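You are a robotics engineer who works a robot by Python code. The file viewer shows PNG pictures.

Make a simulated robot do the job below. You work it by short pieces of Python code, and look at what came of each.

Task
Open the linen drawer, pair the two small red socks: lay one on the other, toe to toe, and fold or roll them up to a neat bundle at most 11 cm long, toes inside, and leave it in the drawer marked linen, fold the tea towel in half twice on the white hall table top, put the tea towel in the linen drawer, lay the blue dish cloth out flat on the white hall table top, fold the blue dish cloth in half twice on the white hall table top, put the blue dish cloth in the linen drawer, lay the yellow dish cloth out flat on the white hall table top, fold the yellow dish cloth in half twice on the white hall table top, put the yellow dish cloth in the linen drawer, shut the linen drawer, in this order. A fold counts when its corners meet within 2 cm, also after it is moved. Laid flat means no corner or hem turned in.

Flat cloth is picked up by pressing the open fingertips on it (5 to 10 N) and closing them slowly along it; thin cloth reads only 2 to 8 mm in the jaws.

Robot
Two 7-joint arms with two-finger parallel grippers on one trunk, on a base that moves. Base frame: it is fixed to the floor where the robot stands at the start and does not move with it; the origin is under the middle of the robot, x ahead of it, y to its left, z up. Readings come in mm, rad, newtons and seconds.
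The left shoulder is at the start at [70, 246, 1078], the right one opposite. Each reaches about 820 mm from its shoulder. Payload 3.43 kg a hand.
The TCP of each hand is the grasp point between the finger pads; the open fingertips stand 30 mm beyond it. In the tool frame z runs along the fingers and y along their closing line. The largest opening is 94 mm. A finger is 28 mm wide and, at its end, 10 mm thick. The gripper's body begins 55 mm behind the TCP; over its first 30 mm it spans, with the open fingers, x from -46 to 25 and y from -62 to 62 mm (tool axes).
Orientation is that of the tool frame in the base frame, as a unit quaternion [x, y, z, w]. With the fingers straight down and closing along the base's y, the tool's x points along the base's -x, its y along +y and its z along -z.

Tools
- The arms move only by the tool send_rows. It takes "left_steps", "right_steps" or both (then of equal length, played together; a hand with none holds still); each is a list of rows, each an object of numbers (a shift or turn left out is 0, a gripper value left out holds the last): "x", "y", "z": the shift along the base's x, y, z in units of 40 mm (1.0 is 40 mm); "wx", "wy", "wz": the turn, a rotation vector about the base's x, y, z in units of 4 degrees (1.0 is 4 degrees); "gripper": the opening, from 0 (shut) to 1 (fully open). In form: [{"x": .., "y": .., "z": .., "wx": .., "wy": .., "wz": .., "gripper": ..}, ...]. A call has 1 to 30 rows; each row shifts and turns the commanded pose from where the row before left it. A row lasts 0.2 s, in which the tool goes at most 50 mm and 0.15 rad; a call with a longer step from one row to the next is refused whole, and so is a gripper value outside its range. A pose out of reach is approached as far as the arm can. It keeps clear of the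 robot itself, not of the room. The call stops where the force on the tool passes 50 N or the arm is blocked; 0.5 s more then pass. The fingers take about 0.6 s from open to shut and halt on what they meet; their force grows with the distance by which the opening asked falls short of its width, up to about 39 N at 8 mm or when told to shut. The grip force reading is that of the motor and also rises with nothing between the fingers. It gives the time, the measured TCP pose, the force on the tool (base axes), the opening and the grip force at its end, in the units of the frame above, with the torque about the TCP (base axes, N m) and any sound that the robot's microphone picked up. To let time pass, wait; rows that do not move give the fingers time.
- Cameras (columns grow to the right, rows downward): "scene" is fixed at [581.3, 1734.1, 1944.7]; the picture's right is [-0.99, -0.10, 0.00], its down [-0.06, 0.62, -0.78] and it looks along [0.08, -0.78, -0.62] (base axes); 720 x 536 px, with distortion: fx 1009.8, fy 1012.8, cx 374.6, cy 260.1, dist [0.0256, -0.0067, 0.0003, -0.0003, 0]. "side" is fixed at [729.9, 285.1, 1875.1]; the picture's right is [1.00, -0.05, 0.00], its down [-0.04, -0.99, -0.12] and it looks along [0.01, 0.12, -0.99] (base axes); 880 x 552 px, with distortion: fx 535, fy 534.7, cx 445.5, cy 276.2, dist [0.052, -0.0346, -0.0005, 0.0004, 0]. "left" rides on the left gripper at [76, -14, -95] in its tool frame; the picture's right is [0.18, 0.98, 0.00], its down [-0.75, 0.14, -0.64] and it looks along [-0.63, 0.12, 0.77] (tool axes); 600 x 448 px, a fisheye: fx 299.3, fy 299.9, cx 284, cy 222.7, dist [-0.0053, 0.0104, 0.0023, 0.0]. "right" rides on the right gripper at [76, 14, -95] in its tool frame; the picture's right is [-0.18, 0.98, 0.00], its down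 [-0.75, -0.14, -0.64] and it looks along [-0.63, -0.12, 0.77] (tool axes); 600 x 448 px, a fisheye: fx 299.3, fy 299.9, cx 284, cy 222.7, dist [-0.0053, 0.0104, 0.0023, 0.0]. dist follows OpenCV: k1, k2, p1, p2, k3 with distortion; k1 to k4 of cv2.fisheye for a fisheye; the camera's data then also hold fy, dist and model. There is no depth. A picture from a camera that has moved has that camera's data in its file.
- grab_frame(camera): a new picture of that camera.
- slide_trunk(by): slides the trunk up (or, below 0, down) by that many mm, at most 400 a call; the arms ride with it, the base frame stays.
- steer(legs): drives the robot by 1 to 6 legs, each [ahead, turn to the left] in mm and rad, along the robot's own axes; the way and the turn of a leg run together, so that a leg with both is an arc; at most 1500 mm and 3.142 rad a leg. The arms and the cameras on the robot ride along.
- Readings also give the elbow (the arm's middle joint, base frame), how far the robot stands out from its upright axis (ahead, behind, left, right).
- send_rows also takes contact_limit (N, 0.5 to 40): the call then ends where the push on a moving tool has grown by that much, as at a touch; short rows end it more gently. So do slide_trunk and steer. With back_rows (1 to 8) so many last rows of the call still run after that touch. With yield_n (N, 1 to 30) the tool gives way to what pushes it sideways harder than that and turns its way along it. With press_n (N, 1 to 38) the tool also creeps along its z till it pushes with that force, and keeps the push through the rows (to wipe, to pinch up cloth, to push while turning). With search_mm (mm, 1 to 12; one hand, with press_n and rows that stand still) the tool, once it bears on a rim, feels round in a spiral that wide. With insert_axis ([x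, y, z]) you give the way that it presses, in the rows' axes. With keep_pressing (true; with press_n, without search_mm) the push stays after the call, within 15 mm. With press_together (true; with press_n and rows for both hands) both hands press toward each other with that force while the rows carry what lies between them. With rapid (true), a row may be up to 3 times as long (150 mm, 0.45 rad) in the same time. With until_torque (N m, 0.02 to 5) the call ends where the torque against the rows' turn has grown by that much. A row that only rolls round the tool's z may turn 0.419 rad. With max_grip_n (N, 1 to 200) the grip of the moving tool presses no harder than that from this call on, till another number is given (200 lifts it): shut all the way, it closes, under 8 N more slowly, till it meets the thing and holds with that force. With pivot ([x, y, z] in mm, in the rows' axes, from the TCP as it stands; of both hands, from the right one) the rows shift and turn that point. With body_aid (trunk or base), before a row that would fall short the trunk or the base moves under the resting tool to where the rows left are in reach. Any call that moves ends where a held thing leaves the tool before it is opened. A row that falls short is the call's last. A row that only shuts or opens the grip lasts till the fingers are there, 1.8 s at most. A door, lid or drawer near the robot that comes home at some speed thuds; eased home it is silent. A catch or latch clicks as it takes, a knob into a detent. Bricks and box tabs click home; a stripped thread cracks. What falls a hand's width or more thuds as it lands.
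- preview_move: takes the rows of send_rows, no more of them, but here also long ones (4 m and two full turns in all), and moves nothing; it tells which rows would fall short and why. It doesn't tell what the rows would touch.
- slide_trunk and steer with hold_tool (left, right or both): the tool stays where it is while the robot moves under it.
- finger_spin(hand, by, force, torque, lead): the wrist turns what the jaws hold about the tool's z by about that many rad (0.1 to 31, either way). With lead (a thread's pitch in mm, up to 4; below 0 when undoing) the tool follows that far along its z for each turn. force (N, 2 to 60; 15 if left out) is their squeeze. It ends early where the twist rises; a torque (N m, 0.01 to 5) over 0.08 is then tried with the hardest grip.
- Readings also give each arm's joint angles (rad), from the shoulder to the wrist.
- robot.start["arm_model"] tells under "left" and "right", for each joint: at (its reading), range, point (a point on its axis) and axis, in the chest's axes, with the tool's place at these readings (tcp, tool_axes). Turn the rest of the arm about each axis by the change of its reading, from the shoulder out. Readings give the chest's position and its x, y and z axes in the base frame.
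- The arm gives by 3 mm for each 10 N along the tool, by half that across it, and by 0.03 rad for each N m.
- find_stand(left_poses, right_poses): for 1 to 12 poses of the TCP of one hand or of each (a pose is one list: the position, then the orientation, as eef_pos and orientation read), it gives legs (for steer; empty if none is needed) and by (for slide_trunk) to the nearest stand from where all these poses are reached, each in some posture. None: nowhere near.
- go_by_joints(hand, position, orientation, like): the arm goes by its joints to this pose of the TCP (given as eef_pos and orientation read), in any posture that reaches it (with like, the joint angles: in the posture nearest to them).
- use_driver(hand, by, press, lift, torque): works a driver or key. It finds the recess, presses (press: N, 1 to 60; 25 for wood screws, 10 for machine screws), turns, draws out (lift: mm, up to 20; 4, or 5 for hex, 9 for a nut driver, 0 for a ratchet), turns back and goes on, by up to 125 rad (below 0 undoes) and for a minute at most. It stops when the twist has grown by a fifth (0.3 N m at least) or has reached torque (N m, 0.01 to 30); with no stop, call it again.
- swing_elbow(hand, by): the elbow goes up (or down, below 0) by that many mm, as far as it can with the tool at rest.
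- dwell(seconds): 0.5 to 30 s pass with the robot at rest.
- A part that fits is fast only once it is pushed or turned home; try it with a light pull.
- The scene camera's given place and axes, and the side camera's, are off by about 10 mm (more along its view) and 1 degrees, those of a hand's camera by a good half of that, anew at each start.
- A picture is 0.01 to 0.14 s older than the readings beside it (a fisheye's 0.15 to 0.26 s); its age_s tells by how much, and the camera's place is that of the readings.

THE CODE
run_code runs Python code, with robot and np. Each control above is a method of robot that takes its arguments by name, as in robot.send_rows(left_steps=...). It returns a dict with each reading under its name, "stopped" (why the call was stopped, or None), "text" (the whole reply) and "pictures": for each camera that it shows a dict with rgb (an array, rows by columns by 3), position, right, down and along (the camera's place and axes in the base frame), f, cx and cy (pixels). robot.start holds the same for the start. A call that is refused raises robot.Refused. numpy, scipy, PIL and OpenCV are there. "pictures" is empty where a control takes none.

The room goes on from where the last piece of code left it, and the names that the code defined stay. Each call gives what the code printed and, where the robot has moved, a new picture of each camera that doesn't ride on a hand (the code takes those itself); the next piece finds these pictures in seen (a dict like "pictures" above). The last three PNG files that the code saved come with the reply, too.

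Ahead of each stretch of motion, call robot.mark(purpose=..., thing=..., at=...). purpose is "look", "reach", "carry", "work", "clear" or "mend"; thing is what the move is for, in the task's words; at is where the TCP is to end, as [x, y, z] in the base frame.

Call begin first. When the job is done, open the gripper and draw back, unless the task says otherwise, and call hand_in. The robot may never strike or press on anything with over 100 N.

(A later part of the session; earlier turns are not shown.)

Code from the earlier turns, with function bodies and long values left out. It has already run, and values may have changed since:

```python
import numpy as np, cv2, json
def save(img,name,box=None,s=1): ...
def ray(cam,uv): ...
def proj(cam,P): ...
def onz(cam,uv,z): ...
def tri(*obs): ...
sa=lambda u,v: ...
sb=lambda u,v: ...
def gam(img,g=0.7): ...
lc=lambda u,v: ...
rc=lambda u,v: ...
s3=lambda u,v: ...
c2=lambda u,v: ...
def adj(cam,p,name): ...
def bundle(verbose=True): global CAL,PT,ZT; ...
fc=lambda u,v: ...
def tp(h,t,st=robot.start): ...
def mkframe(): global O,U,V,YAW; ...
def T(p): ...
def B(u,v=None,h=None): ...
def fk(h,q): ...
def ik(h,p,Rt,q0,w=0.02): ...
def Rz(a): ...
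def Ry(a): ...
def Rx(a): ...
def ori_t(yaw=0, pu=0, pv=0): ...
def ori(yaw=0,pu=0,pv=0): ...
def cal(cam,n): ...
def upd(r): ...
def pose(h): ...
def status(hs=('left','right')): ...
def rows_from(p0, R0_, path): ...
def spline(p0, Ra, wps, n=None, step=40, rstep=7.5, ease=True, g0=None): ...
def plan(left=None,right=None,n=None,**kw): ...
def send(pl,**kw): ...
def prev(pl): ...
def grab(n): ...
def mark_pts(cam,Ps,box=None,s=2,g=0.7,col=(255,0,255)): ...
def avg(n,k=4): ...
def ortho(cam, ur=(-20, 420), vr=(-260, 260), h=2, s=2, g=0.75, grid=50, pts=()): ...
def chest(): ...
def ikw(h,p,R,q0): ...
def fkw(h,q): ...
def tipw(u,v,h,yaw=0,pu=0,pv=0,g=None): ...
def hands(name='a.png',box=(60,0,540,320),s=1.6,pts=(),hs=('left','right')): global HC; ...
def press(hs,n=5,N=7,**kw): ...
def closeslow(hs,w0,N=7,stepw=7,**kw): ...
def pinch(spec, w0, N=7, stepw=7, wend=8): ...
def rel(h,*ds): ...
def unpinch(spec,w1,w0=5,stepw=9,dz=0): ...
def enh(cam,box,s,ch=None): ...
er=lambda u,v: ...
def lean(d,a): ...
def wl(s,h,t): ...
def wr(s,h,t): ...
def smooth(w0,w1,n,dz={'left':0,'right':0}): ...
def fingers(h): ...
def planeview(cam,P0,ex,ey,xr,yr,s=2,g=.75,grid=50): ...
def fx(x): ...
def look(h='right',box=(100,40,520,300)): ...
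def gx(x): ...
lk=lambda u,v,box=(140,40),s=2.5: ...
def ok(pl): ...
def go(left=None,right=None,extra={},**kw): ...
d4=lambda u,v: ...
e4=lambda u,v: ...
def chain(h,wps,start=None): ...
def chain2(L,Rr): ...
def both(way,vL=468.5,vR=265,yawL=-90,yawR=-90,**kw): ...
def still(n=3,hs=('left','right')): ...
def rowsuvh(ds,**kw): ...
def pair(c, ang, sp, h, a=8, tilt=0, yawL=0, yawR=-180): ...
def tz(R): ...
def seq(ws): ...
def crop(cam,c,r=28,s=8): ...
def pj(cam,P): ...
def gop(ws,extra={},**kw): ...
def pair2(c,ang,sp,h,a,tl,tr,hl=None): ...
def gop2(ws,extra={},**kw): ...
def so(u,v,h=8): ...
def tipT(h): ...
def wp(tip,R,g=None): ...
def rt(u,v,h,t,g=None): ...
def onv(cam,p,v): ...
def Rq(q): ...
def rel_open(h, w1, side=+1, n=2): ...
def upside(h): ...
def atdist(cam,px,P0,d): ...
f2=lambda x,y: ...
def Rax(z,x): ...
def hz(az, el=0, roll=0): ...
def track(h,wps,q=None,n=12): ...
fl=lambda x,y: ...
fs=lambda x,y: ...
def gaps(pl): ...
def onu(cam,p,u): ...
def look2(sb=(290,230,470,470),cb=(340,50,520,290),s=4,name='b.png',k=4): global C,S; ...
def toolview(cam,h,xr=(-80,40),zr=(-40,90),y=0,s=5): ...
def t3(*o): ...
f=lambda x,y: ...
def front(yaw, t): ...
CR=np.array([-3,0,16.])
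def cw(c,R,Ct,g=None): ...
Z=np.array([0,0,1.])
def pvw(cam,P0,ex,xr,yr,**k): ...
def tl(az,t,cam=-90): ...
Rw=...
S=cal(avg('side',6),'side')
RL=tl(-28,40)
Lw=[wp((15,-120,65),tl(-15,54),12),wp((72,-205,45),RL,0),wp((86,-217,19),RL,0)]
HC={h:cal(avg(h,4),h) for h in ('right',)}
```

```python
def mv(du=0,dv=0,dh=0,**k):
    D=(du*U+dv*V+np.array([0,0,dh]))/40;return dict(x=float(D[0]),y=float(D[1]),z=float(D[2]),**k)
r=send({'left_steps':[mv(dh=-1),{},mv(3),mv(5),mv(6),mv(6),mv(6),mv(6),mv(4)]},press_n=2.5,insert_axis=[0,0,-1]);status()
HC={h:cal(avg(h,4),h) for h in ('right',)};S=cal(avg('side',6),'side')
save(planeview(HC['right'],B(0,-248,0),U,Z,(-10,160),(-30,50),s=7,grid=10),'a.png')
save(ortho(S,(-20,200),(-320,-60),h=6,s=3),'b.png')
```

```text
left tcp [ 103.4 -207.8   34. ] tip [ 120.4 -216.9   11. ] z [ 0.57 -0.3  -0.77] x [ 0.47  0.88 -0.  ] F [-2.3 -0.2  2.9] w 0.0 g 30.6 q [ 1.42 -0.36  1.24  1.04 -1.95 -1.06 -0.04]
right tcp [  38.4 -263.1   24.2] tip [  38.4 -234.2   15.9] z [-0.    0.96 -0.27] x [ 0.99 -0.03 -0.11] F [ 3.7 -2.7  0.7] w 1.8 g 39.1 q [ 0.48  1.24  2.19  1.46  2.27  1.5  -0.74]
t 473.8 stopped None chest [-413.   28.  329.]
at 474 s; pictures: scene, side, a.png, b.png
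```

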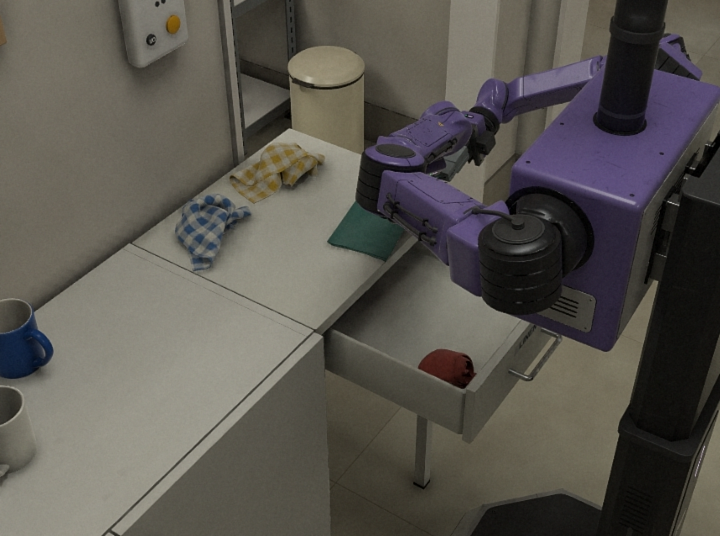

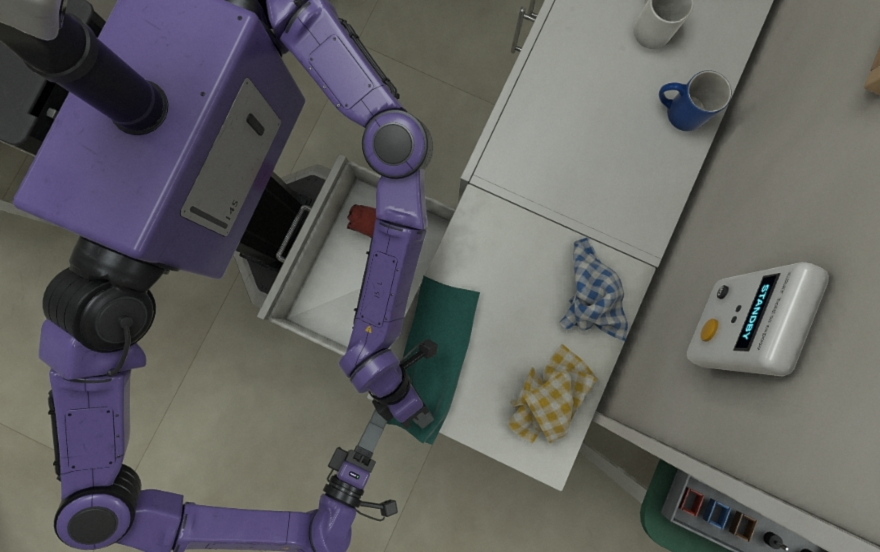

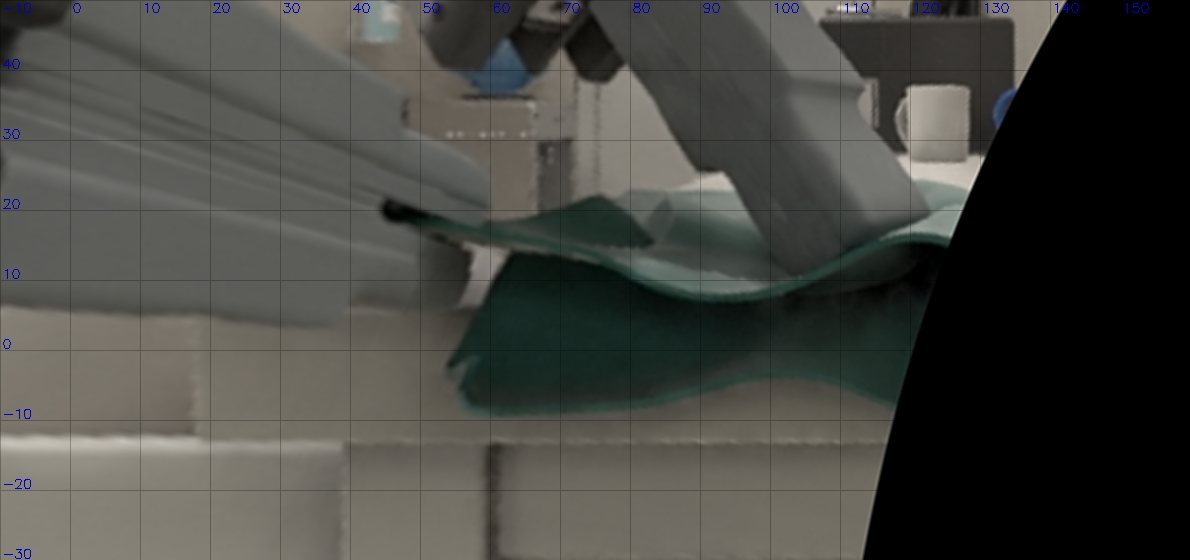

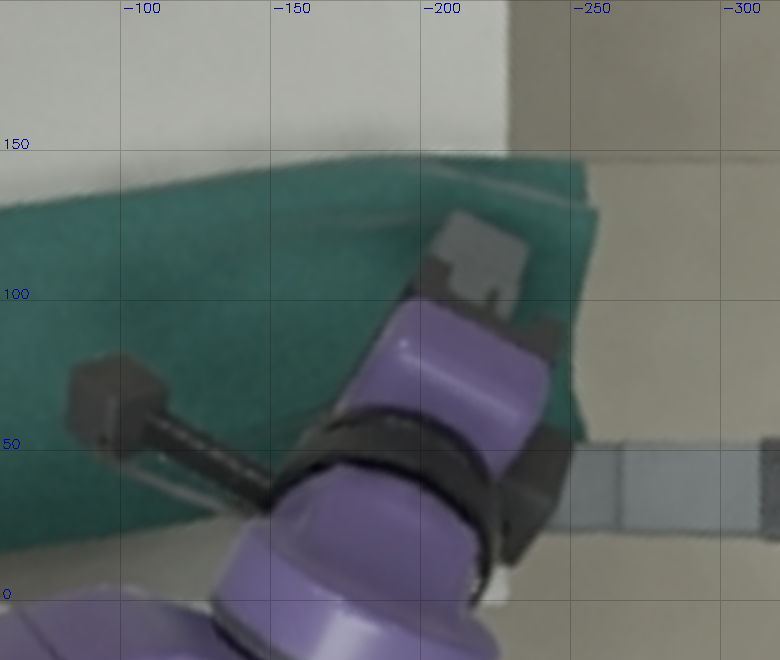

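```python
Rr=hz(90,20,90)
Rw=[wp((48,-224,20),hz(90,18,93)),wp((59,-214,17),Rr)]
robot.mark(purpose='mend',thing='tea towel',at=[float(x) for x in Rw[-1][0]])
go(right=Rw,step=10)
r=send({'right_steps':[{} for _ in range(5)]},press_n=7,insert_axis=[0,0,-1],keep_pressing=True);status()
HC={h:cal(avg(h,4),h) for h in ('right',)};S=cal(avg('side',6),'side')
save(planeview(HC['right'],B(0,-250,0),U,Z,(10,180),(-30,50),s=7,grid=10),'a.png')
save(ortho(S,(-20,200),(-320,-60),h=6,s=3),'b.png')
```

```text
left tcp [ 104.2 -207.5   34. ] tip [ 121.3 -216.5   11. ] z [ 0.57 -0.3  -0.77] x [ 0.46  0.89 -0.  ] F [-0.3 -0.   2.6] w 0.0 g 30.8 q [ 1.43 -0.36  1.24  1.04 -1.95 -1.06 -0.04]
right tcp [  58.2 -242.3   24.8] tip [  58.2 -214.    14.7] z [ 0.    0.94 -0.34] x [ 1. -0.  0.] F [ 2.3 -2.7  5.2] w 1.8 g 38.8 q [ 0.59  1.2   2.12  1.47  2.22  1.42 -0.73]
t 476.3 stopped None chest [-414.   28.  328.]
at 476 s; pictures: scene, side, a.png, b.png
```

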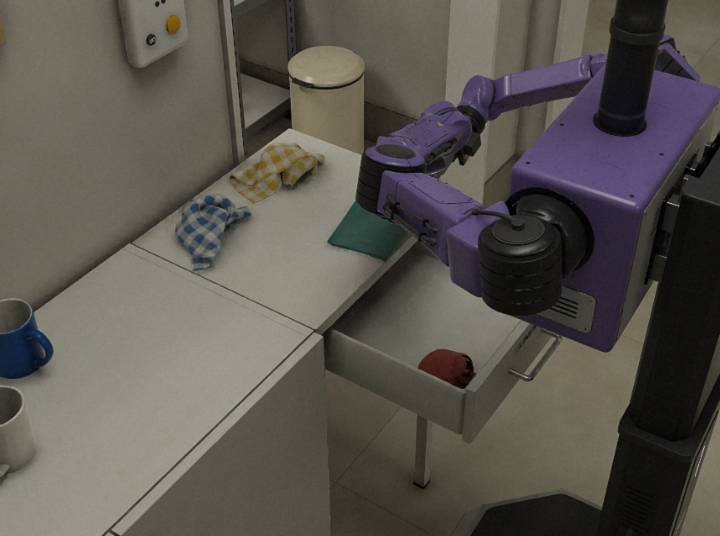

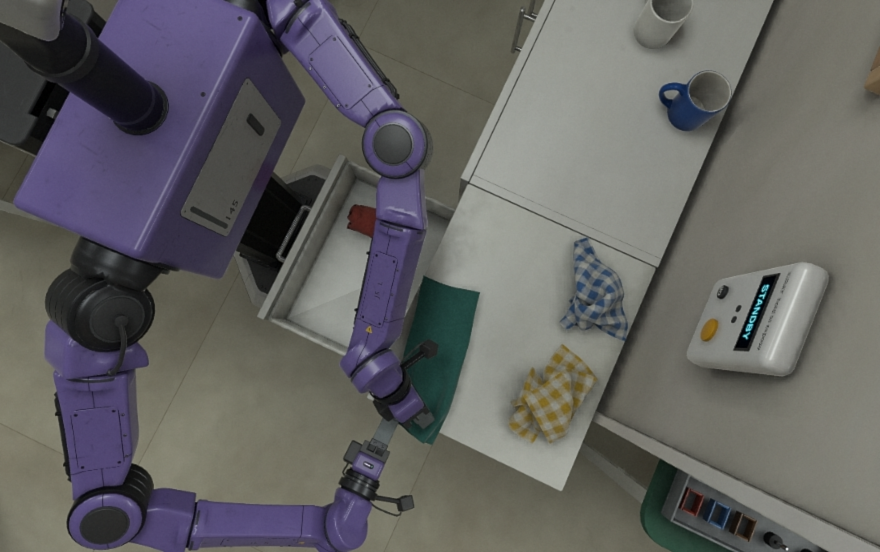

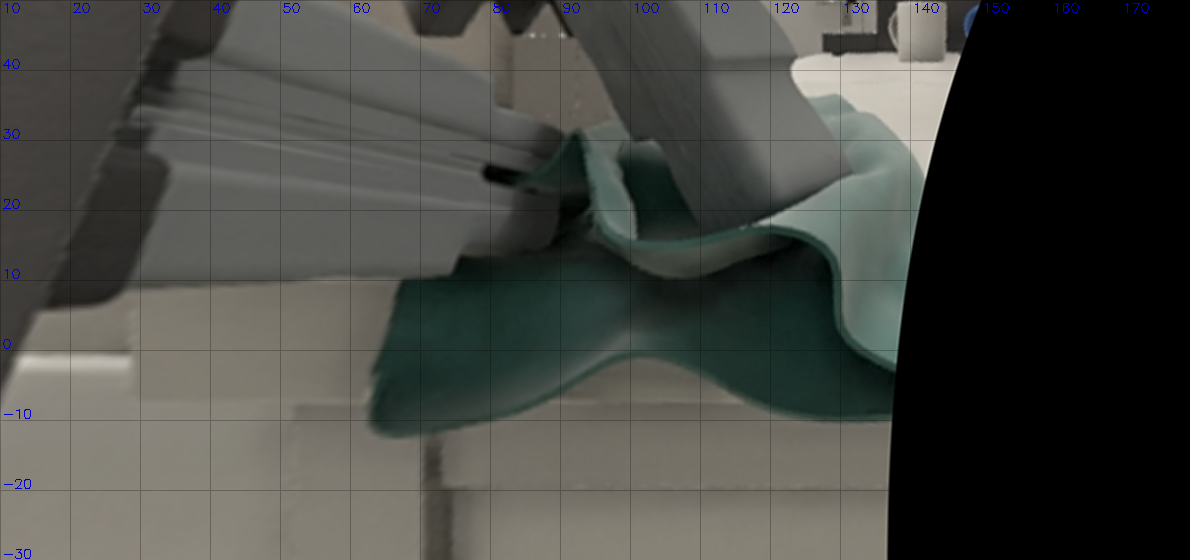

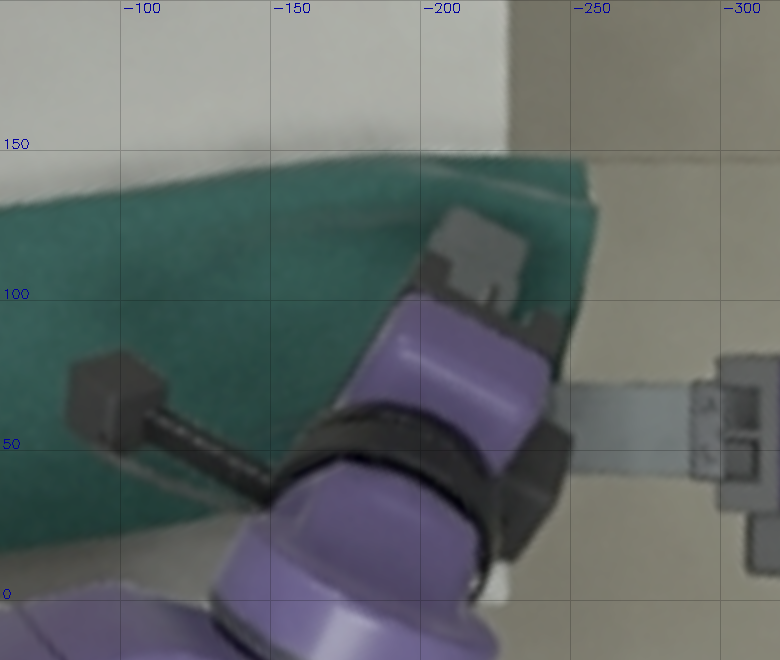

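```python
r=send({'left_steps':[mv(3),mv(5),mv(5),mv(5),mv(4)]},press_n=2.5,insert_axis=[0,0,-1]);status()
HC={h:cal(avg(h,4),h) for h in ('right',)};S=cal(avg('side',6),'side')
save(planeview(HC['right'],B(0,-250,0),U,Z,(10,180),(-30,50),s=7,grid=10),'a.png')
save(ortho(S,(-20,200),(-320,-60),h=6,s=3),'b.png')
```

```text
left tcp [ 123.7 -207.6   33.9] tip [ 140.7 -216.6   10.9] z [ 0.57 -0.3  -0.77] x [ 0.47  0.88 -0.  ] F [-2.3 -0.2  4.4] w 0.0 g 30.5 q [ 1.41 -0.39  1.24  0.93 -1.92 -1.01 -0.14]
right tcp [  58.2 -242.3   24.7] tip [  58.2 -214.    14.6] z [ 0.    0.94 -0.33] x [ 1. -0.  0.] F [ 3.9 -3.   7. ] w 1.8 g 38.8 q [ 0.59  1.2   2.12  1.46  2.23  1.42 -0.74]
t 477.7 stopped None chest [-415.   28.  328.]
at 478 s; pictures: scene, side, a.png, b.png
```

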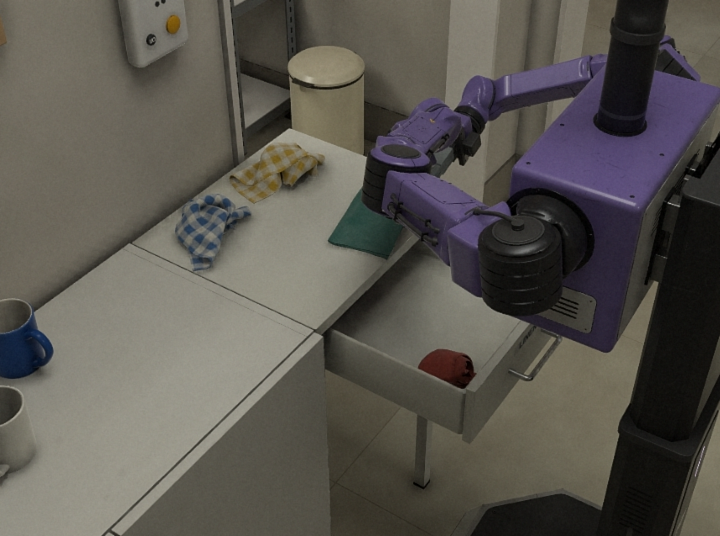

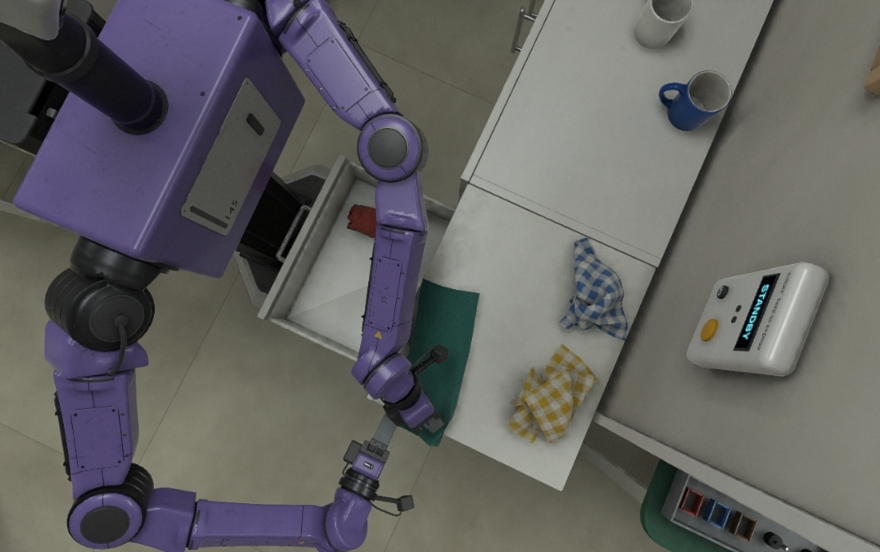

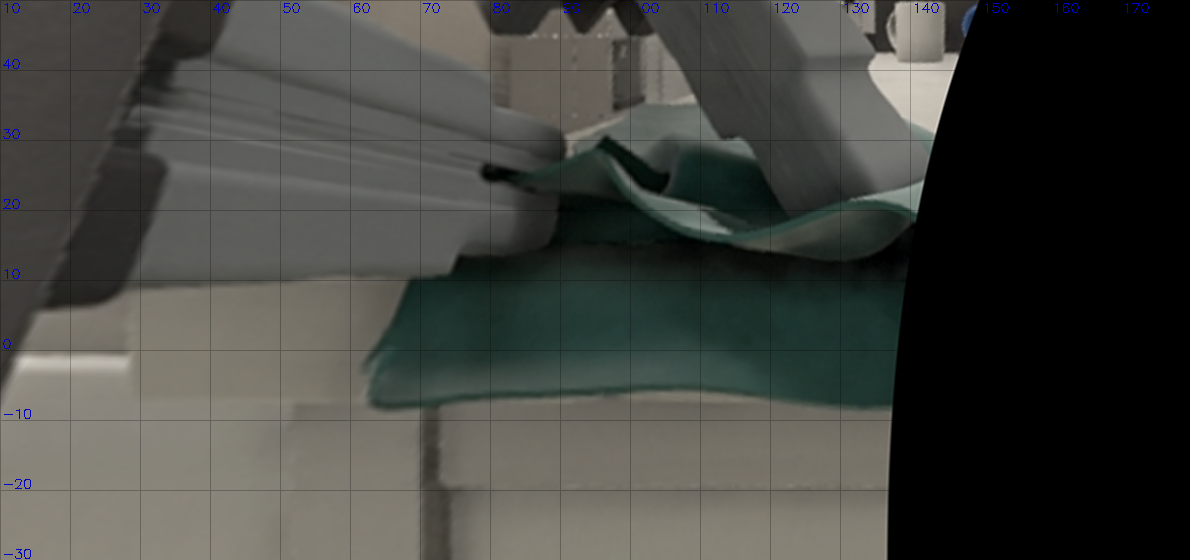

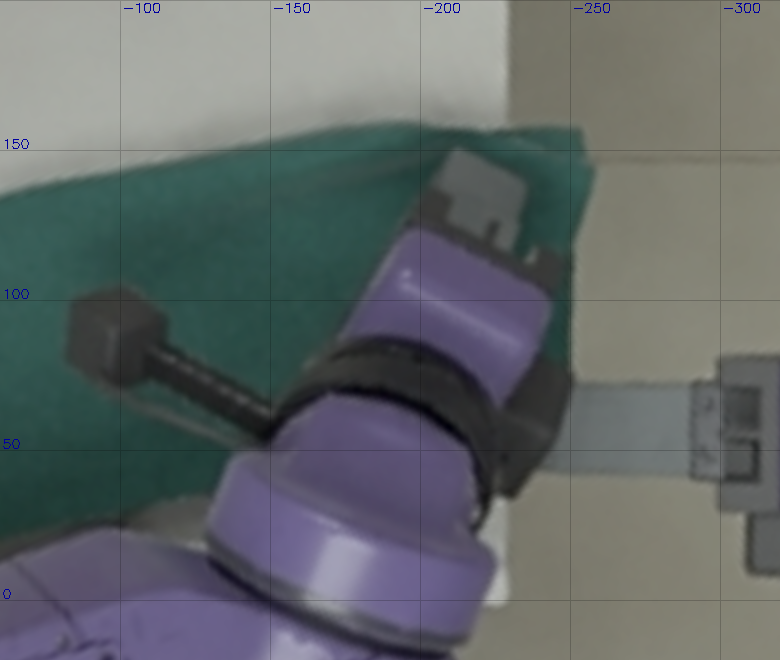

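```python
r=send({'left_steps':[mv(4,-.5),mv(6,-1),mv(6,-1),mv(6,-1),mv(5,-.5)]},press_n=3,insert_axis=[0,0,-1]);status()
HC={h:cal(avg(h,4),h) for h in ('right','left')};S=cal(avg('side',6),'side')
save(planeview(HC['right'],B(0,-250,0),U,Z,(10,180),(-30,50),s=7,grid=10),'a.png')
save(ortho(S,(-20,200),(-320,-60),h=6,s=3),'b.png')
save(gam(HC['left']['rgb'],.55),'c.png',(150,0,450,300),3)
```

```text
left tcp [ 137.  -208.9   33.9] tip [ 154.  -217.9   10.8] z [ 0.56 -0.3  -0.77] x [ 0.47  0.89 -0.  ] F [-1.5 -0.3  1.4] w 0.0 g 30.7 q [ 1.32 -0.4   1.36  0.84 -2.   -1.04 -0.25]
right tcp [  58.2 -242.4   24.6] tip [  58.3 -214.1   14.6] z [ 0.    0.94 -0.33] x [ 1. -0.  0.] F [ 3.8 -2.8  7.2] w 1.8 g 39.0 q [ 0.59  1.2   2.12  1.46  2.22  1.42 -0.74]
t 478.9 stopped None chest [-414.   28.  330.]
at 479 s; pictures: scene, side, a.png, b.png, c.png
```

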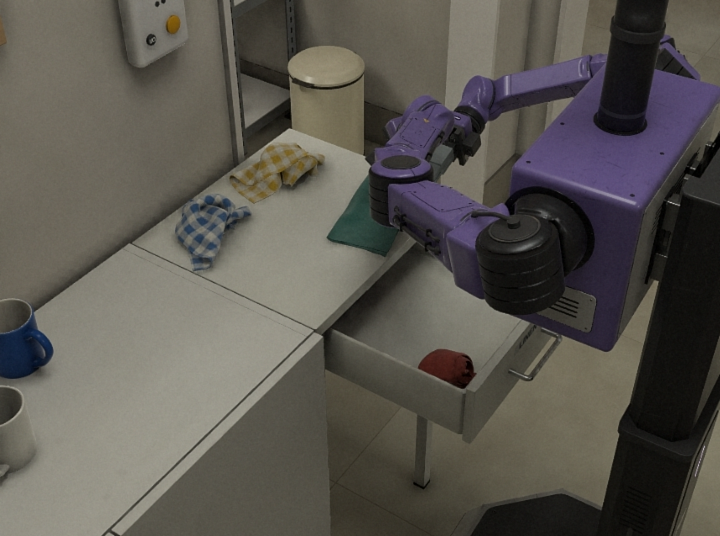

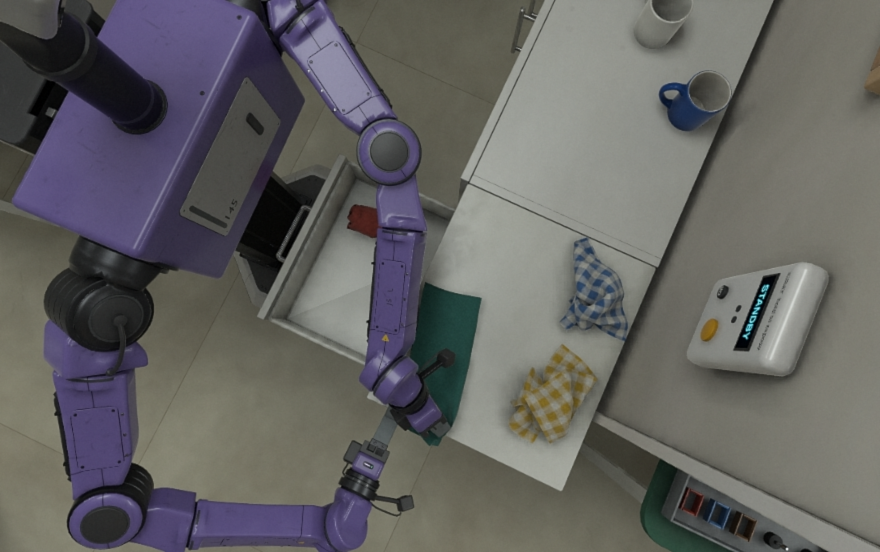

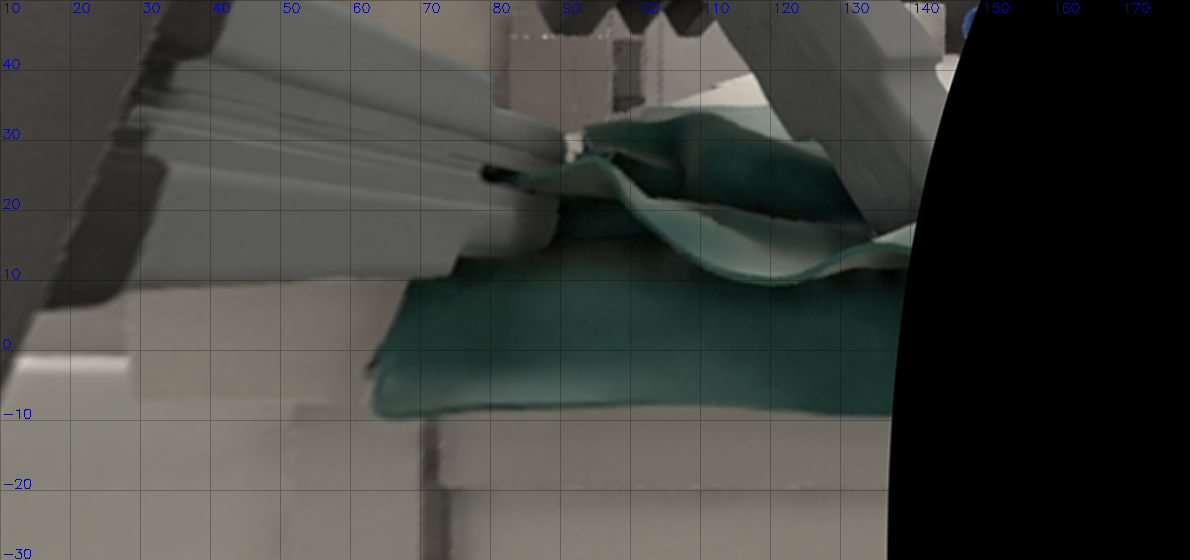

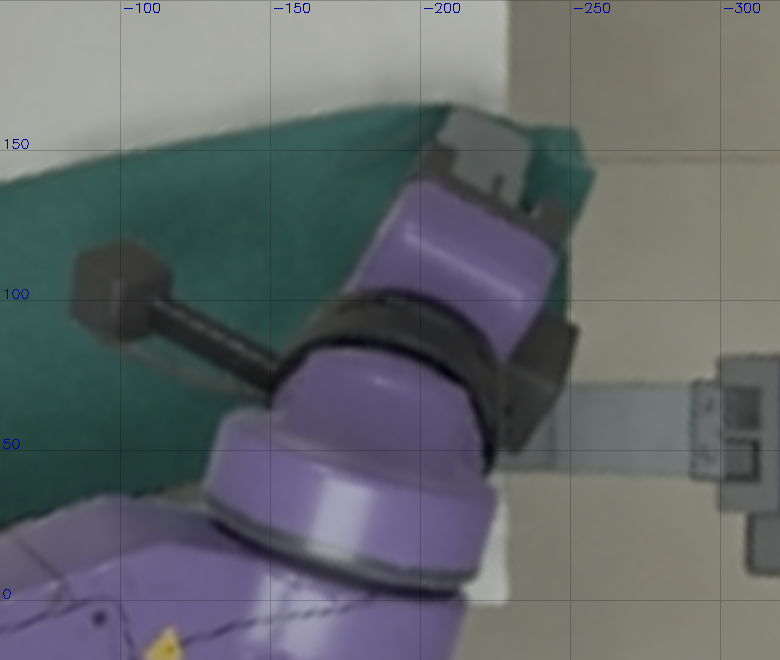

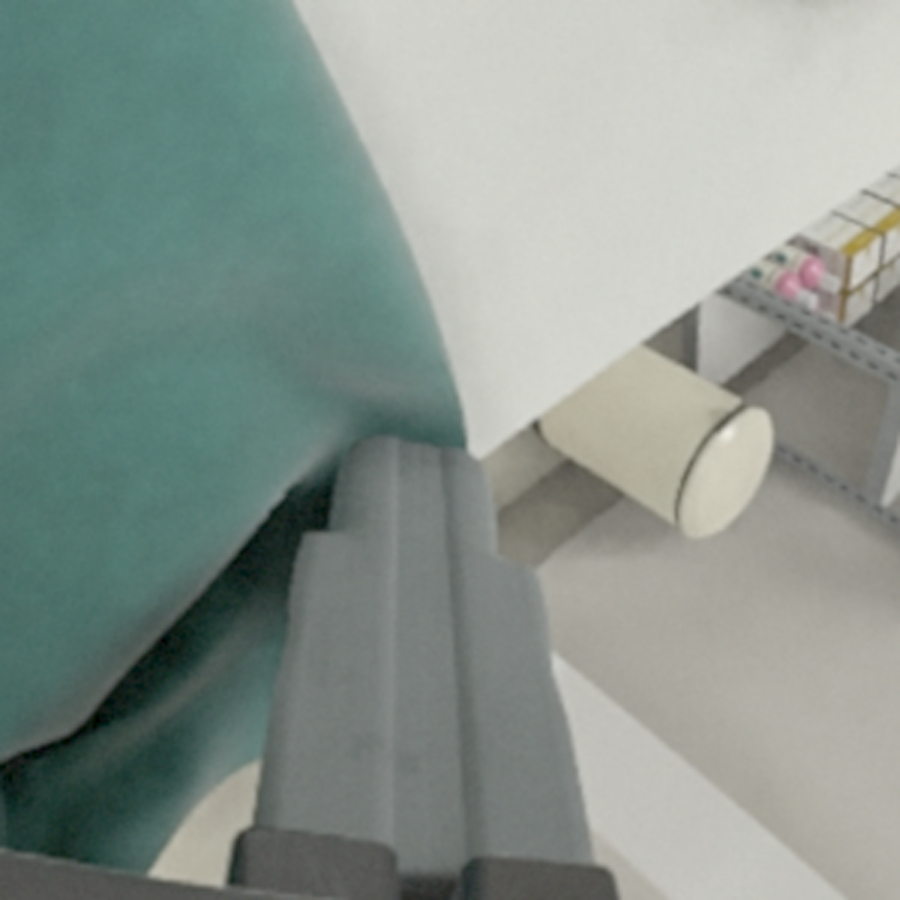

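```python
Lw=[wp((148,-214,40),RL,0),wp((120,-120,110),tl(-20,32),20),wp((110,60,170),tl(-8,15),36),wp((170,260,170),tl(0,0),40)]
robot.mark(purpose='clear',thing='tea towel',at=[float(x) for x in Lw[-1][0]])
go(left=Lw)
Rw=[wp((59,-216,20),Rr),wp((60,-236,19),hz(90,17,92))]
robot.mark(purpose='work',thing='tea towel',at=[float(x) for x in Rw[-1][0]])
go(right=Rw,step=10);status()
HC={h:cal(avg(h,4),h) for h in ('right','left')};S=cal(avg('side',6),'side');C=cal(avg('scene',6),'scene')
save(planeview(HC['right'],B(0,-250,0),U,Z,(10,180),(-30,50),s=7,grid=10),'a.png')
save(np.hstack([ortho(S,(-40,220),(-300,80),h=6,s=2.3),ortho(C,(-40,220),(-300,80),h=6,s=2.3)]),'b.png')
```

```text
left tcp [172.3 259.3 199. ] tip [172.3 259.1 169. ] z [ 0. -0. -1.] x [ 0.  1. -0.] F [-0.3 -0.9 -0.6] w 40.0 g 0.0 q [ 1.68  0.65  1.58  1.34 -0.82 -2.04 -0.24]
right tcp [  60.7 -264.7   25.7] tip [  60.6 -236.1   16.6] z [-0.    0.95 -0.3 ] x [ 1.   -0.01 -0.03] F [ 1.8 -2.2  1. ] w 1.8 g 39.1 q [ 0.59  1.2   2.12  1.38  2.23  1.53 -0.79]
t 483.9 stopped None chest [-413.   28.  330.]
at 484 s; pictures: scene, side, a.png, b.png
```

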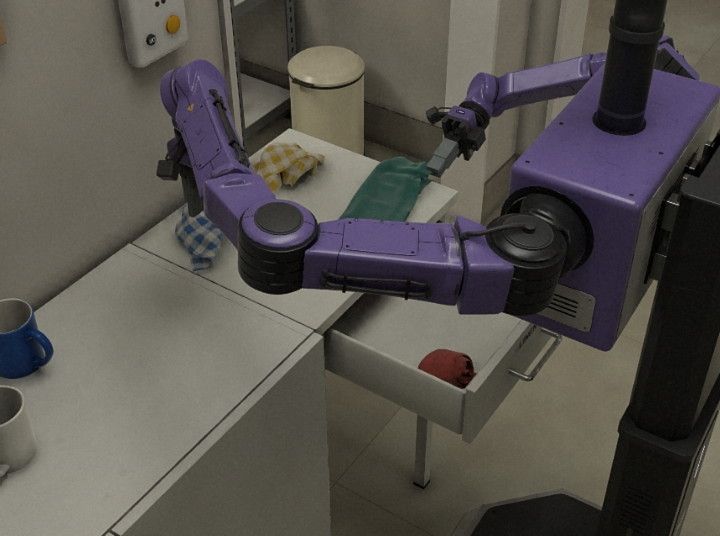

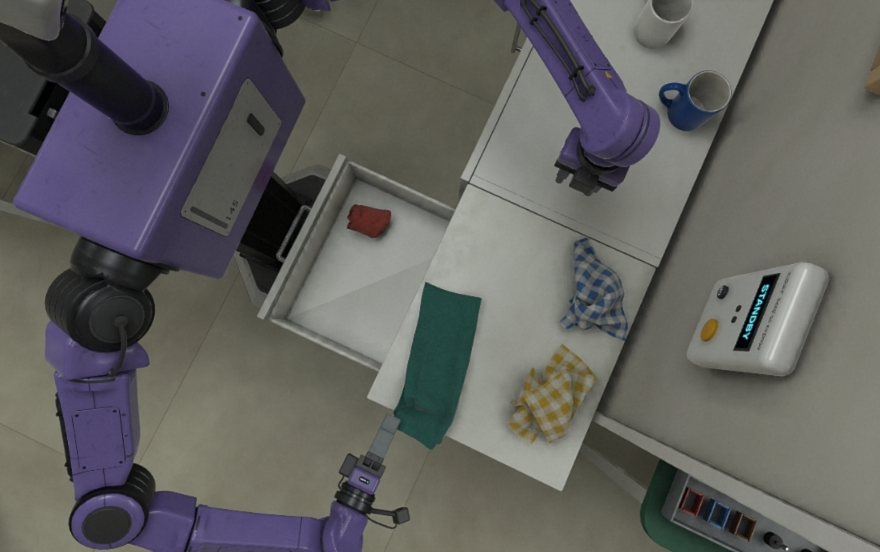

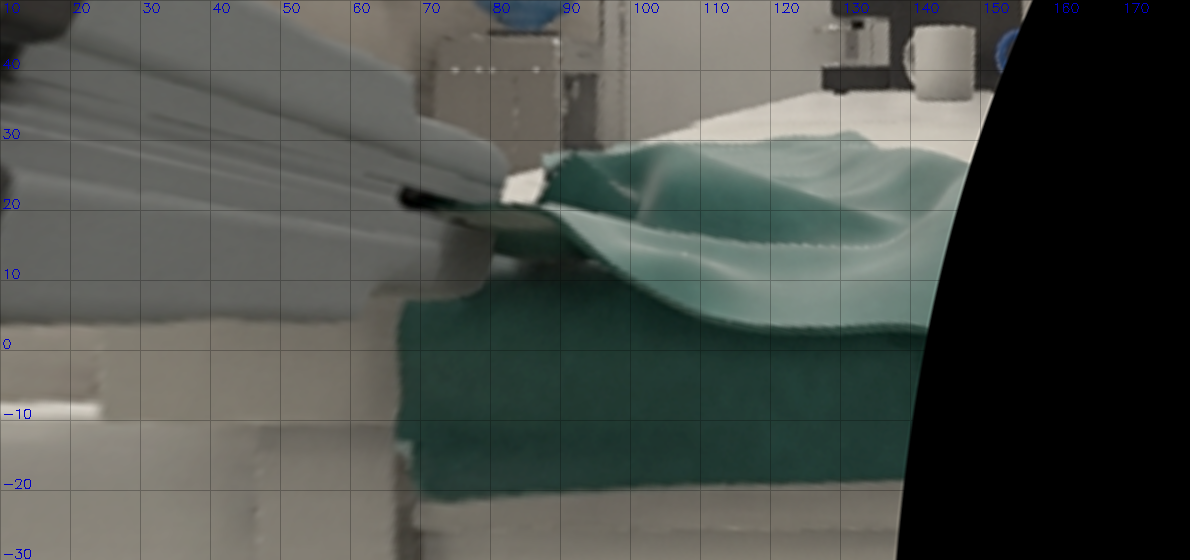

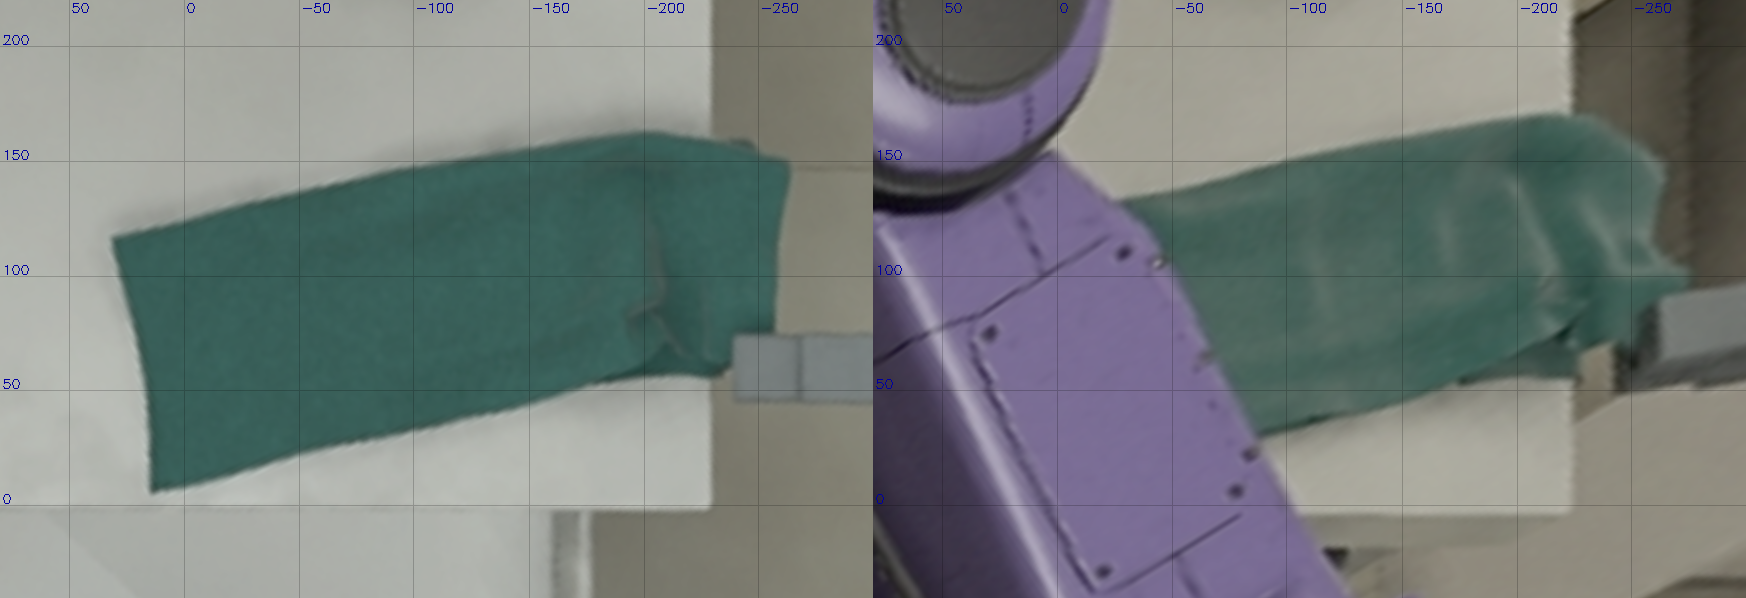

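```python
Rw=[cw((61,-260,20),hz(95,16,92),CR),cw((64,-272,17),hz(100,14,92),CR)]
go(right=Rw,step=8);status(['right'])
HC={h:cal(avg(h,4),h) for h in ('right','left')};S=cal(avg('side',6),'side');C=cal(avg('scene',6),'scene')
save(planeview(HC['right'],B(0,-262,0),U,Z,(10,180),(-35,50),s=7,grid=10),'a.png')
save(np.hstack([ortho(S,(-40,220),(-300,80),h=6,s=2.3),ortho(C,(-40,220),(-300,80),h=6,s=2.3)]),'b.png')
save(gam(HC['right']['rgb'],.55),'c.png',(150,0,450,260),3.5)
```

```text
right tcp [  69.2 -286.7   20.9] tip [  64.2 -258.1   13.6] z [-0.17  0.96 -0.24] x [ 0.99  0.16 -0.03] F [ 2.4 -2.7  1.4] w 1.8 g 38.7 q [ 0.74  1.03  2.02  1.07  2.    1.96 -1.06]
t 485.4 stopped None chest [-413.   28.  330.]
at 485 s; pictures: scene, side, a.png, b.png, c.png
```

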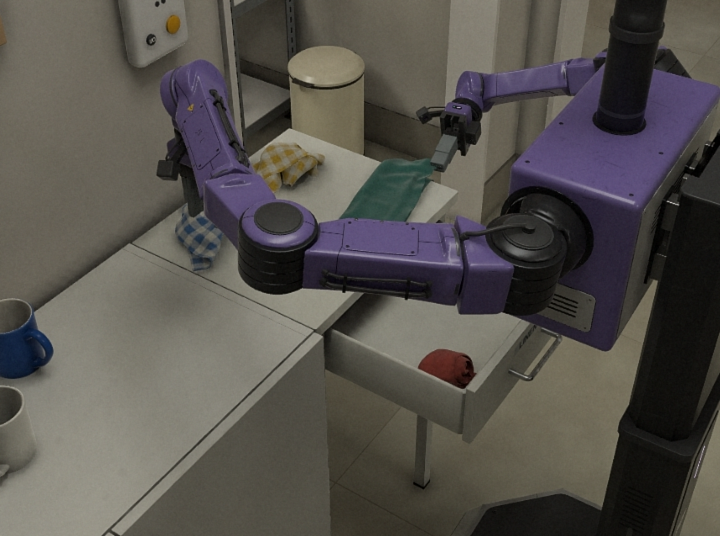

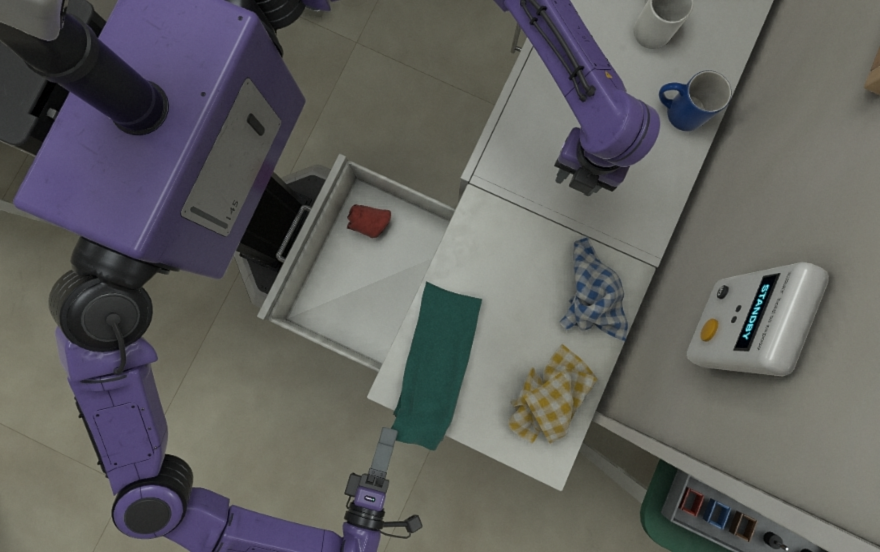

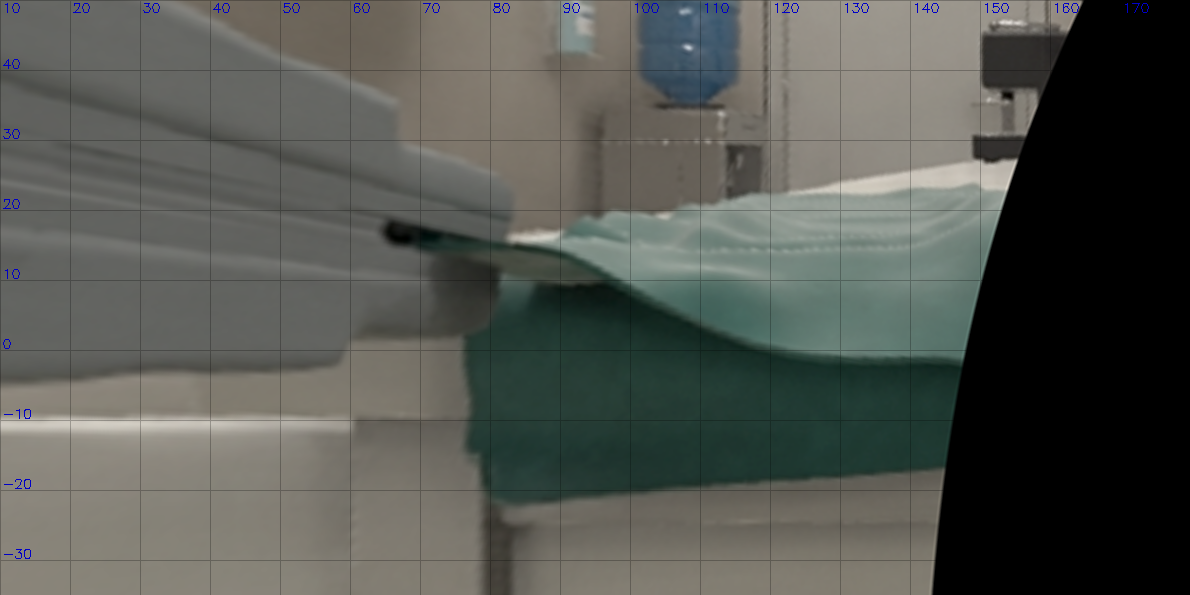

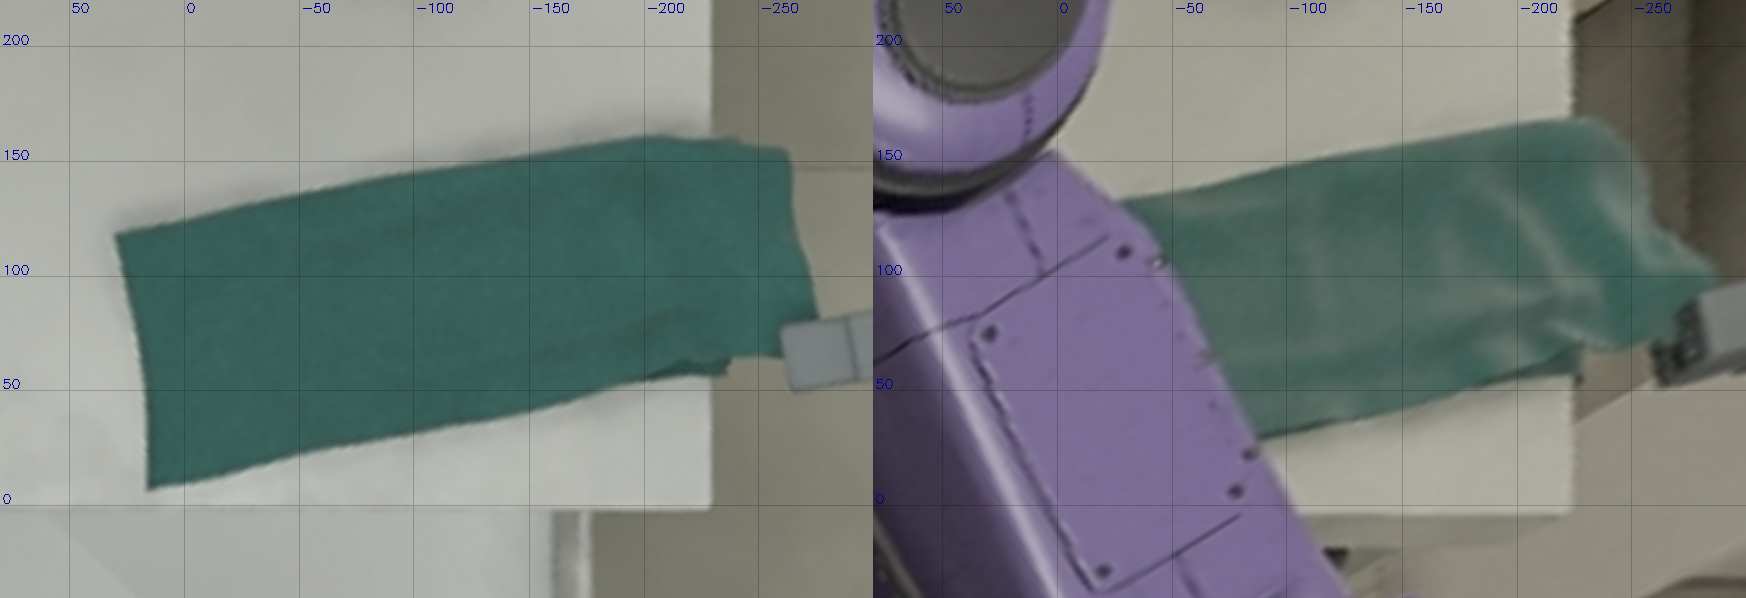

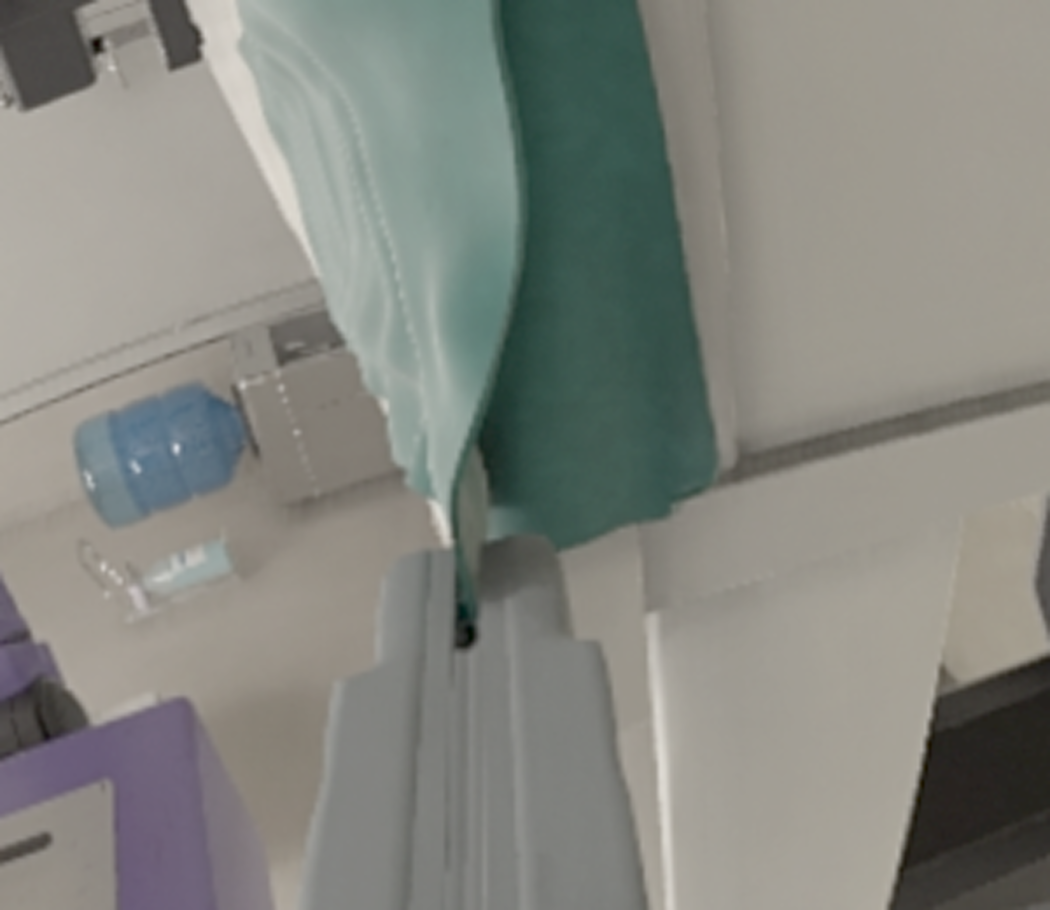

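```python
c=HC['right'];f=lambda x,y:(150+(x+.5)/3.5-.5,0+(y+.5)/3.5-.5)
save(np.hstack([crop(c,(330,140),40,9),crop(C,pj(C,B(62,-238,-10)),30,12)]),'a.png')
save(np.hstack([crop(S,so(62,-238,-10),24,14),crop(S,so(10,15,5),24,14)]),'b.png')
for p in [f(718,478),f(672,512),f(560,550),f(640,5)]:
    print(np.round(p),[onv(c,p,v).tolist() for v in (-232,-240,-248)])
save(gam(HC['left']['rgb'],.6),'c.png',None,1.5)
```

```text
[355. 136.] [[57.9, -232.0, -36.1], [64.0, -240.0, -32.4], [70.0, -248.0, -28.6]]
[342. 146.] [[53.5, -232.0, -27.0], [59.8, -240.0, -23.8], [66.1, -248.0, -20.6]]
[310. 157.] [[52.7, -232.0, -6.1], [59.0, -240.0, -4.1], [65.3, -248.0, -2.0]]
[332.   1.] [[139.5, -232.0, -29.9], [140.8, -240.0, -26.5], [142.1, -248.0, -23.1]]
at 485 s; pictures: a.png, b.png, c.png
```

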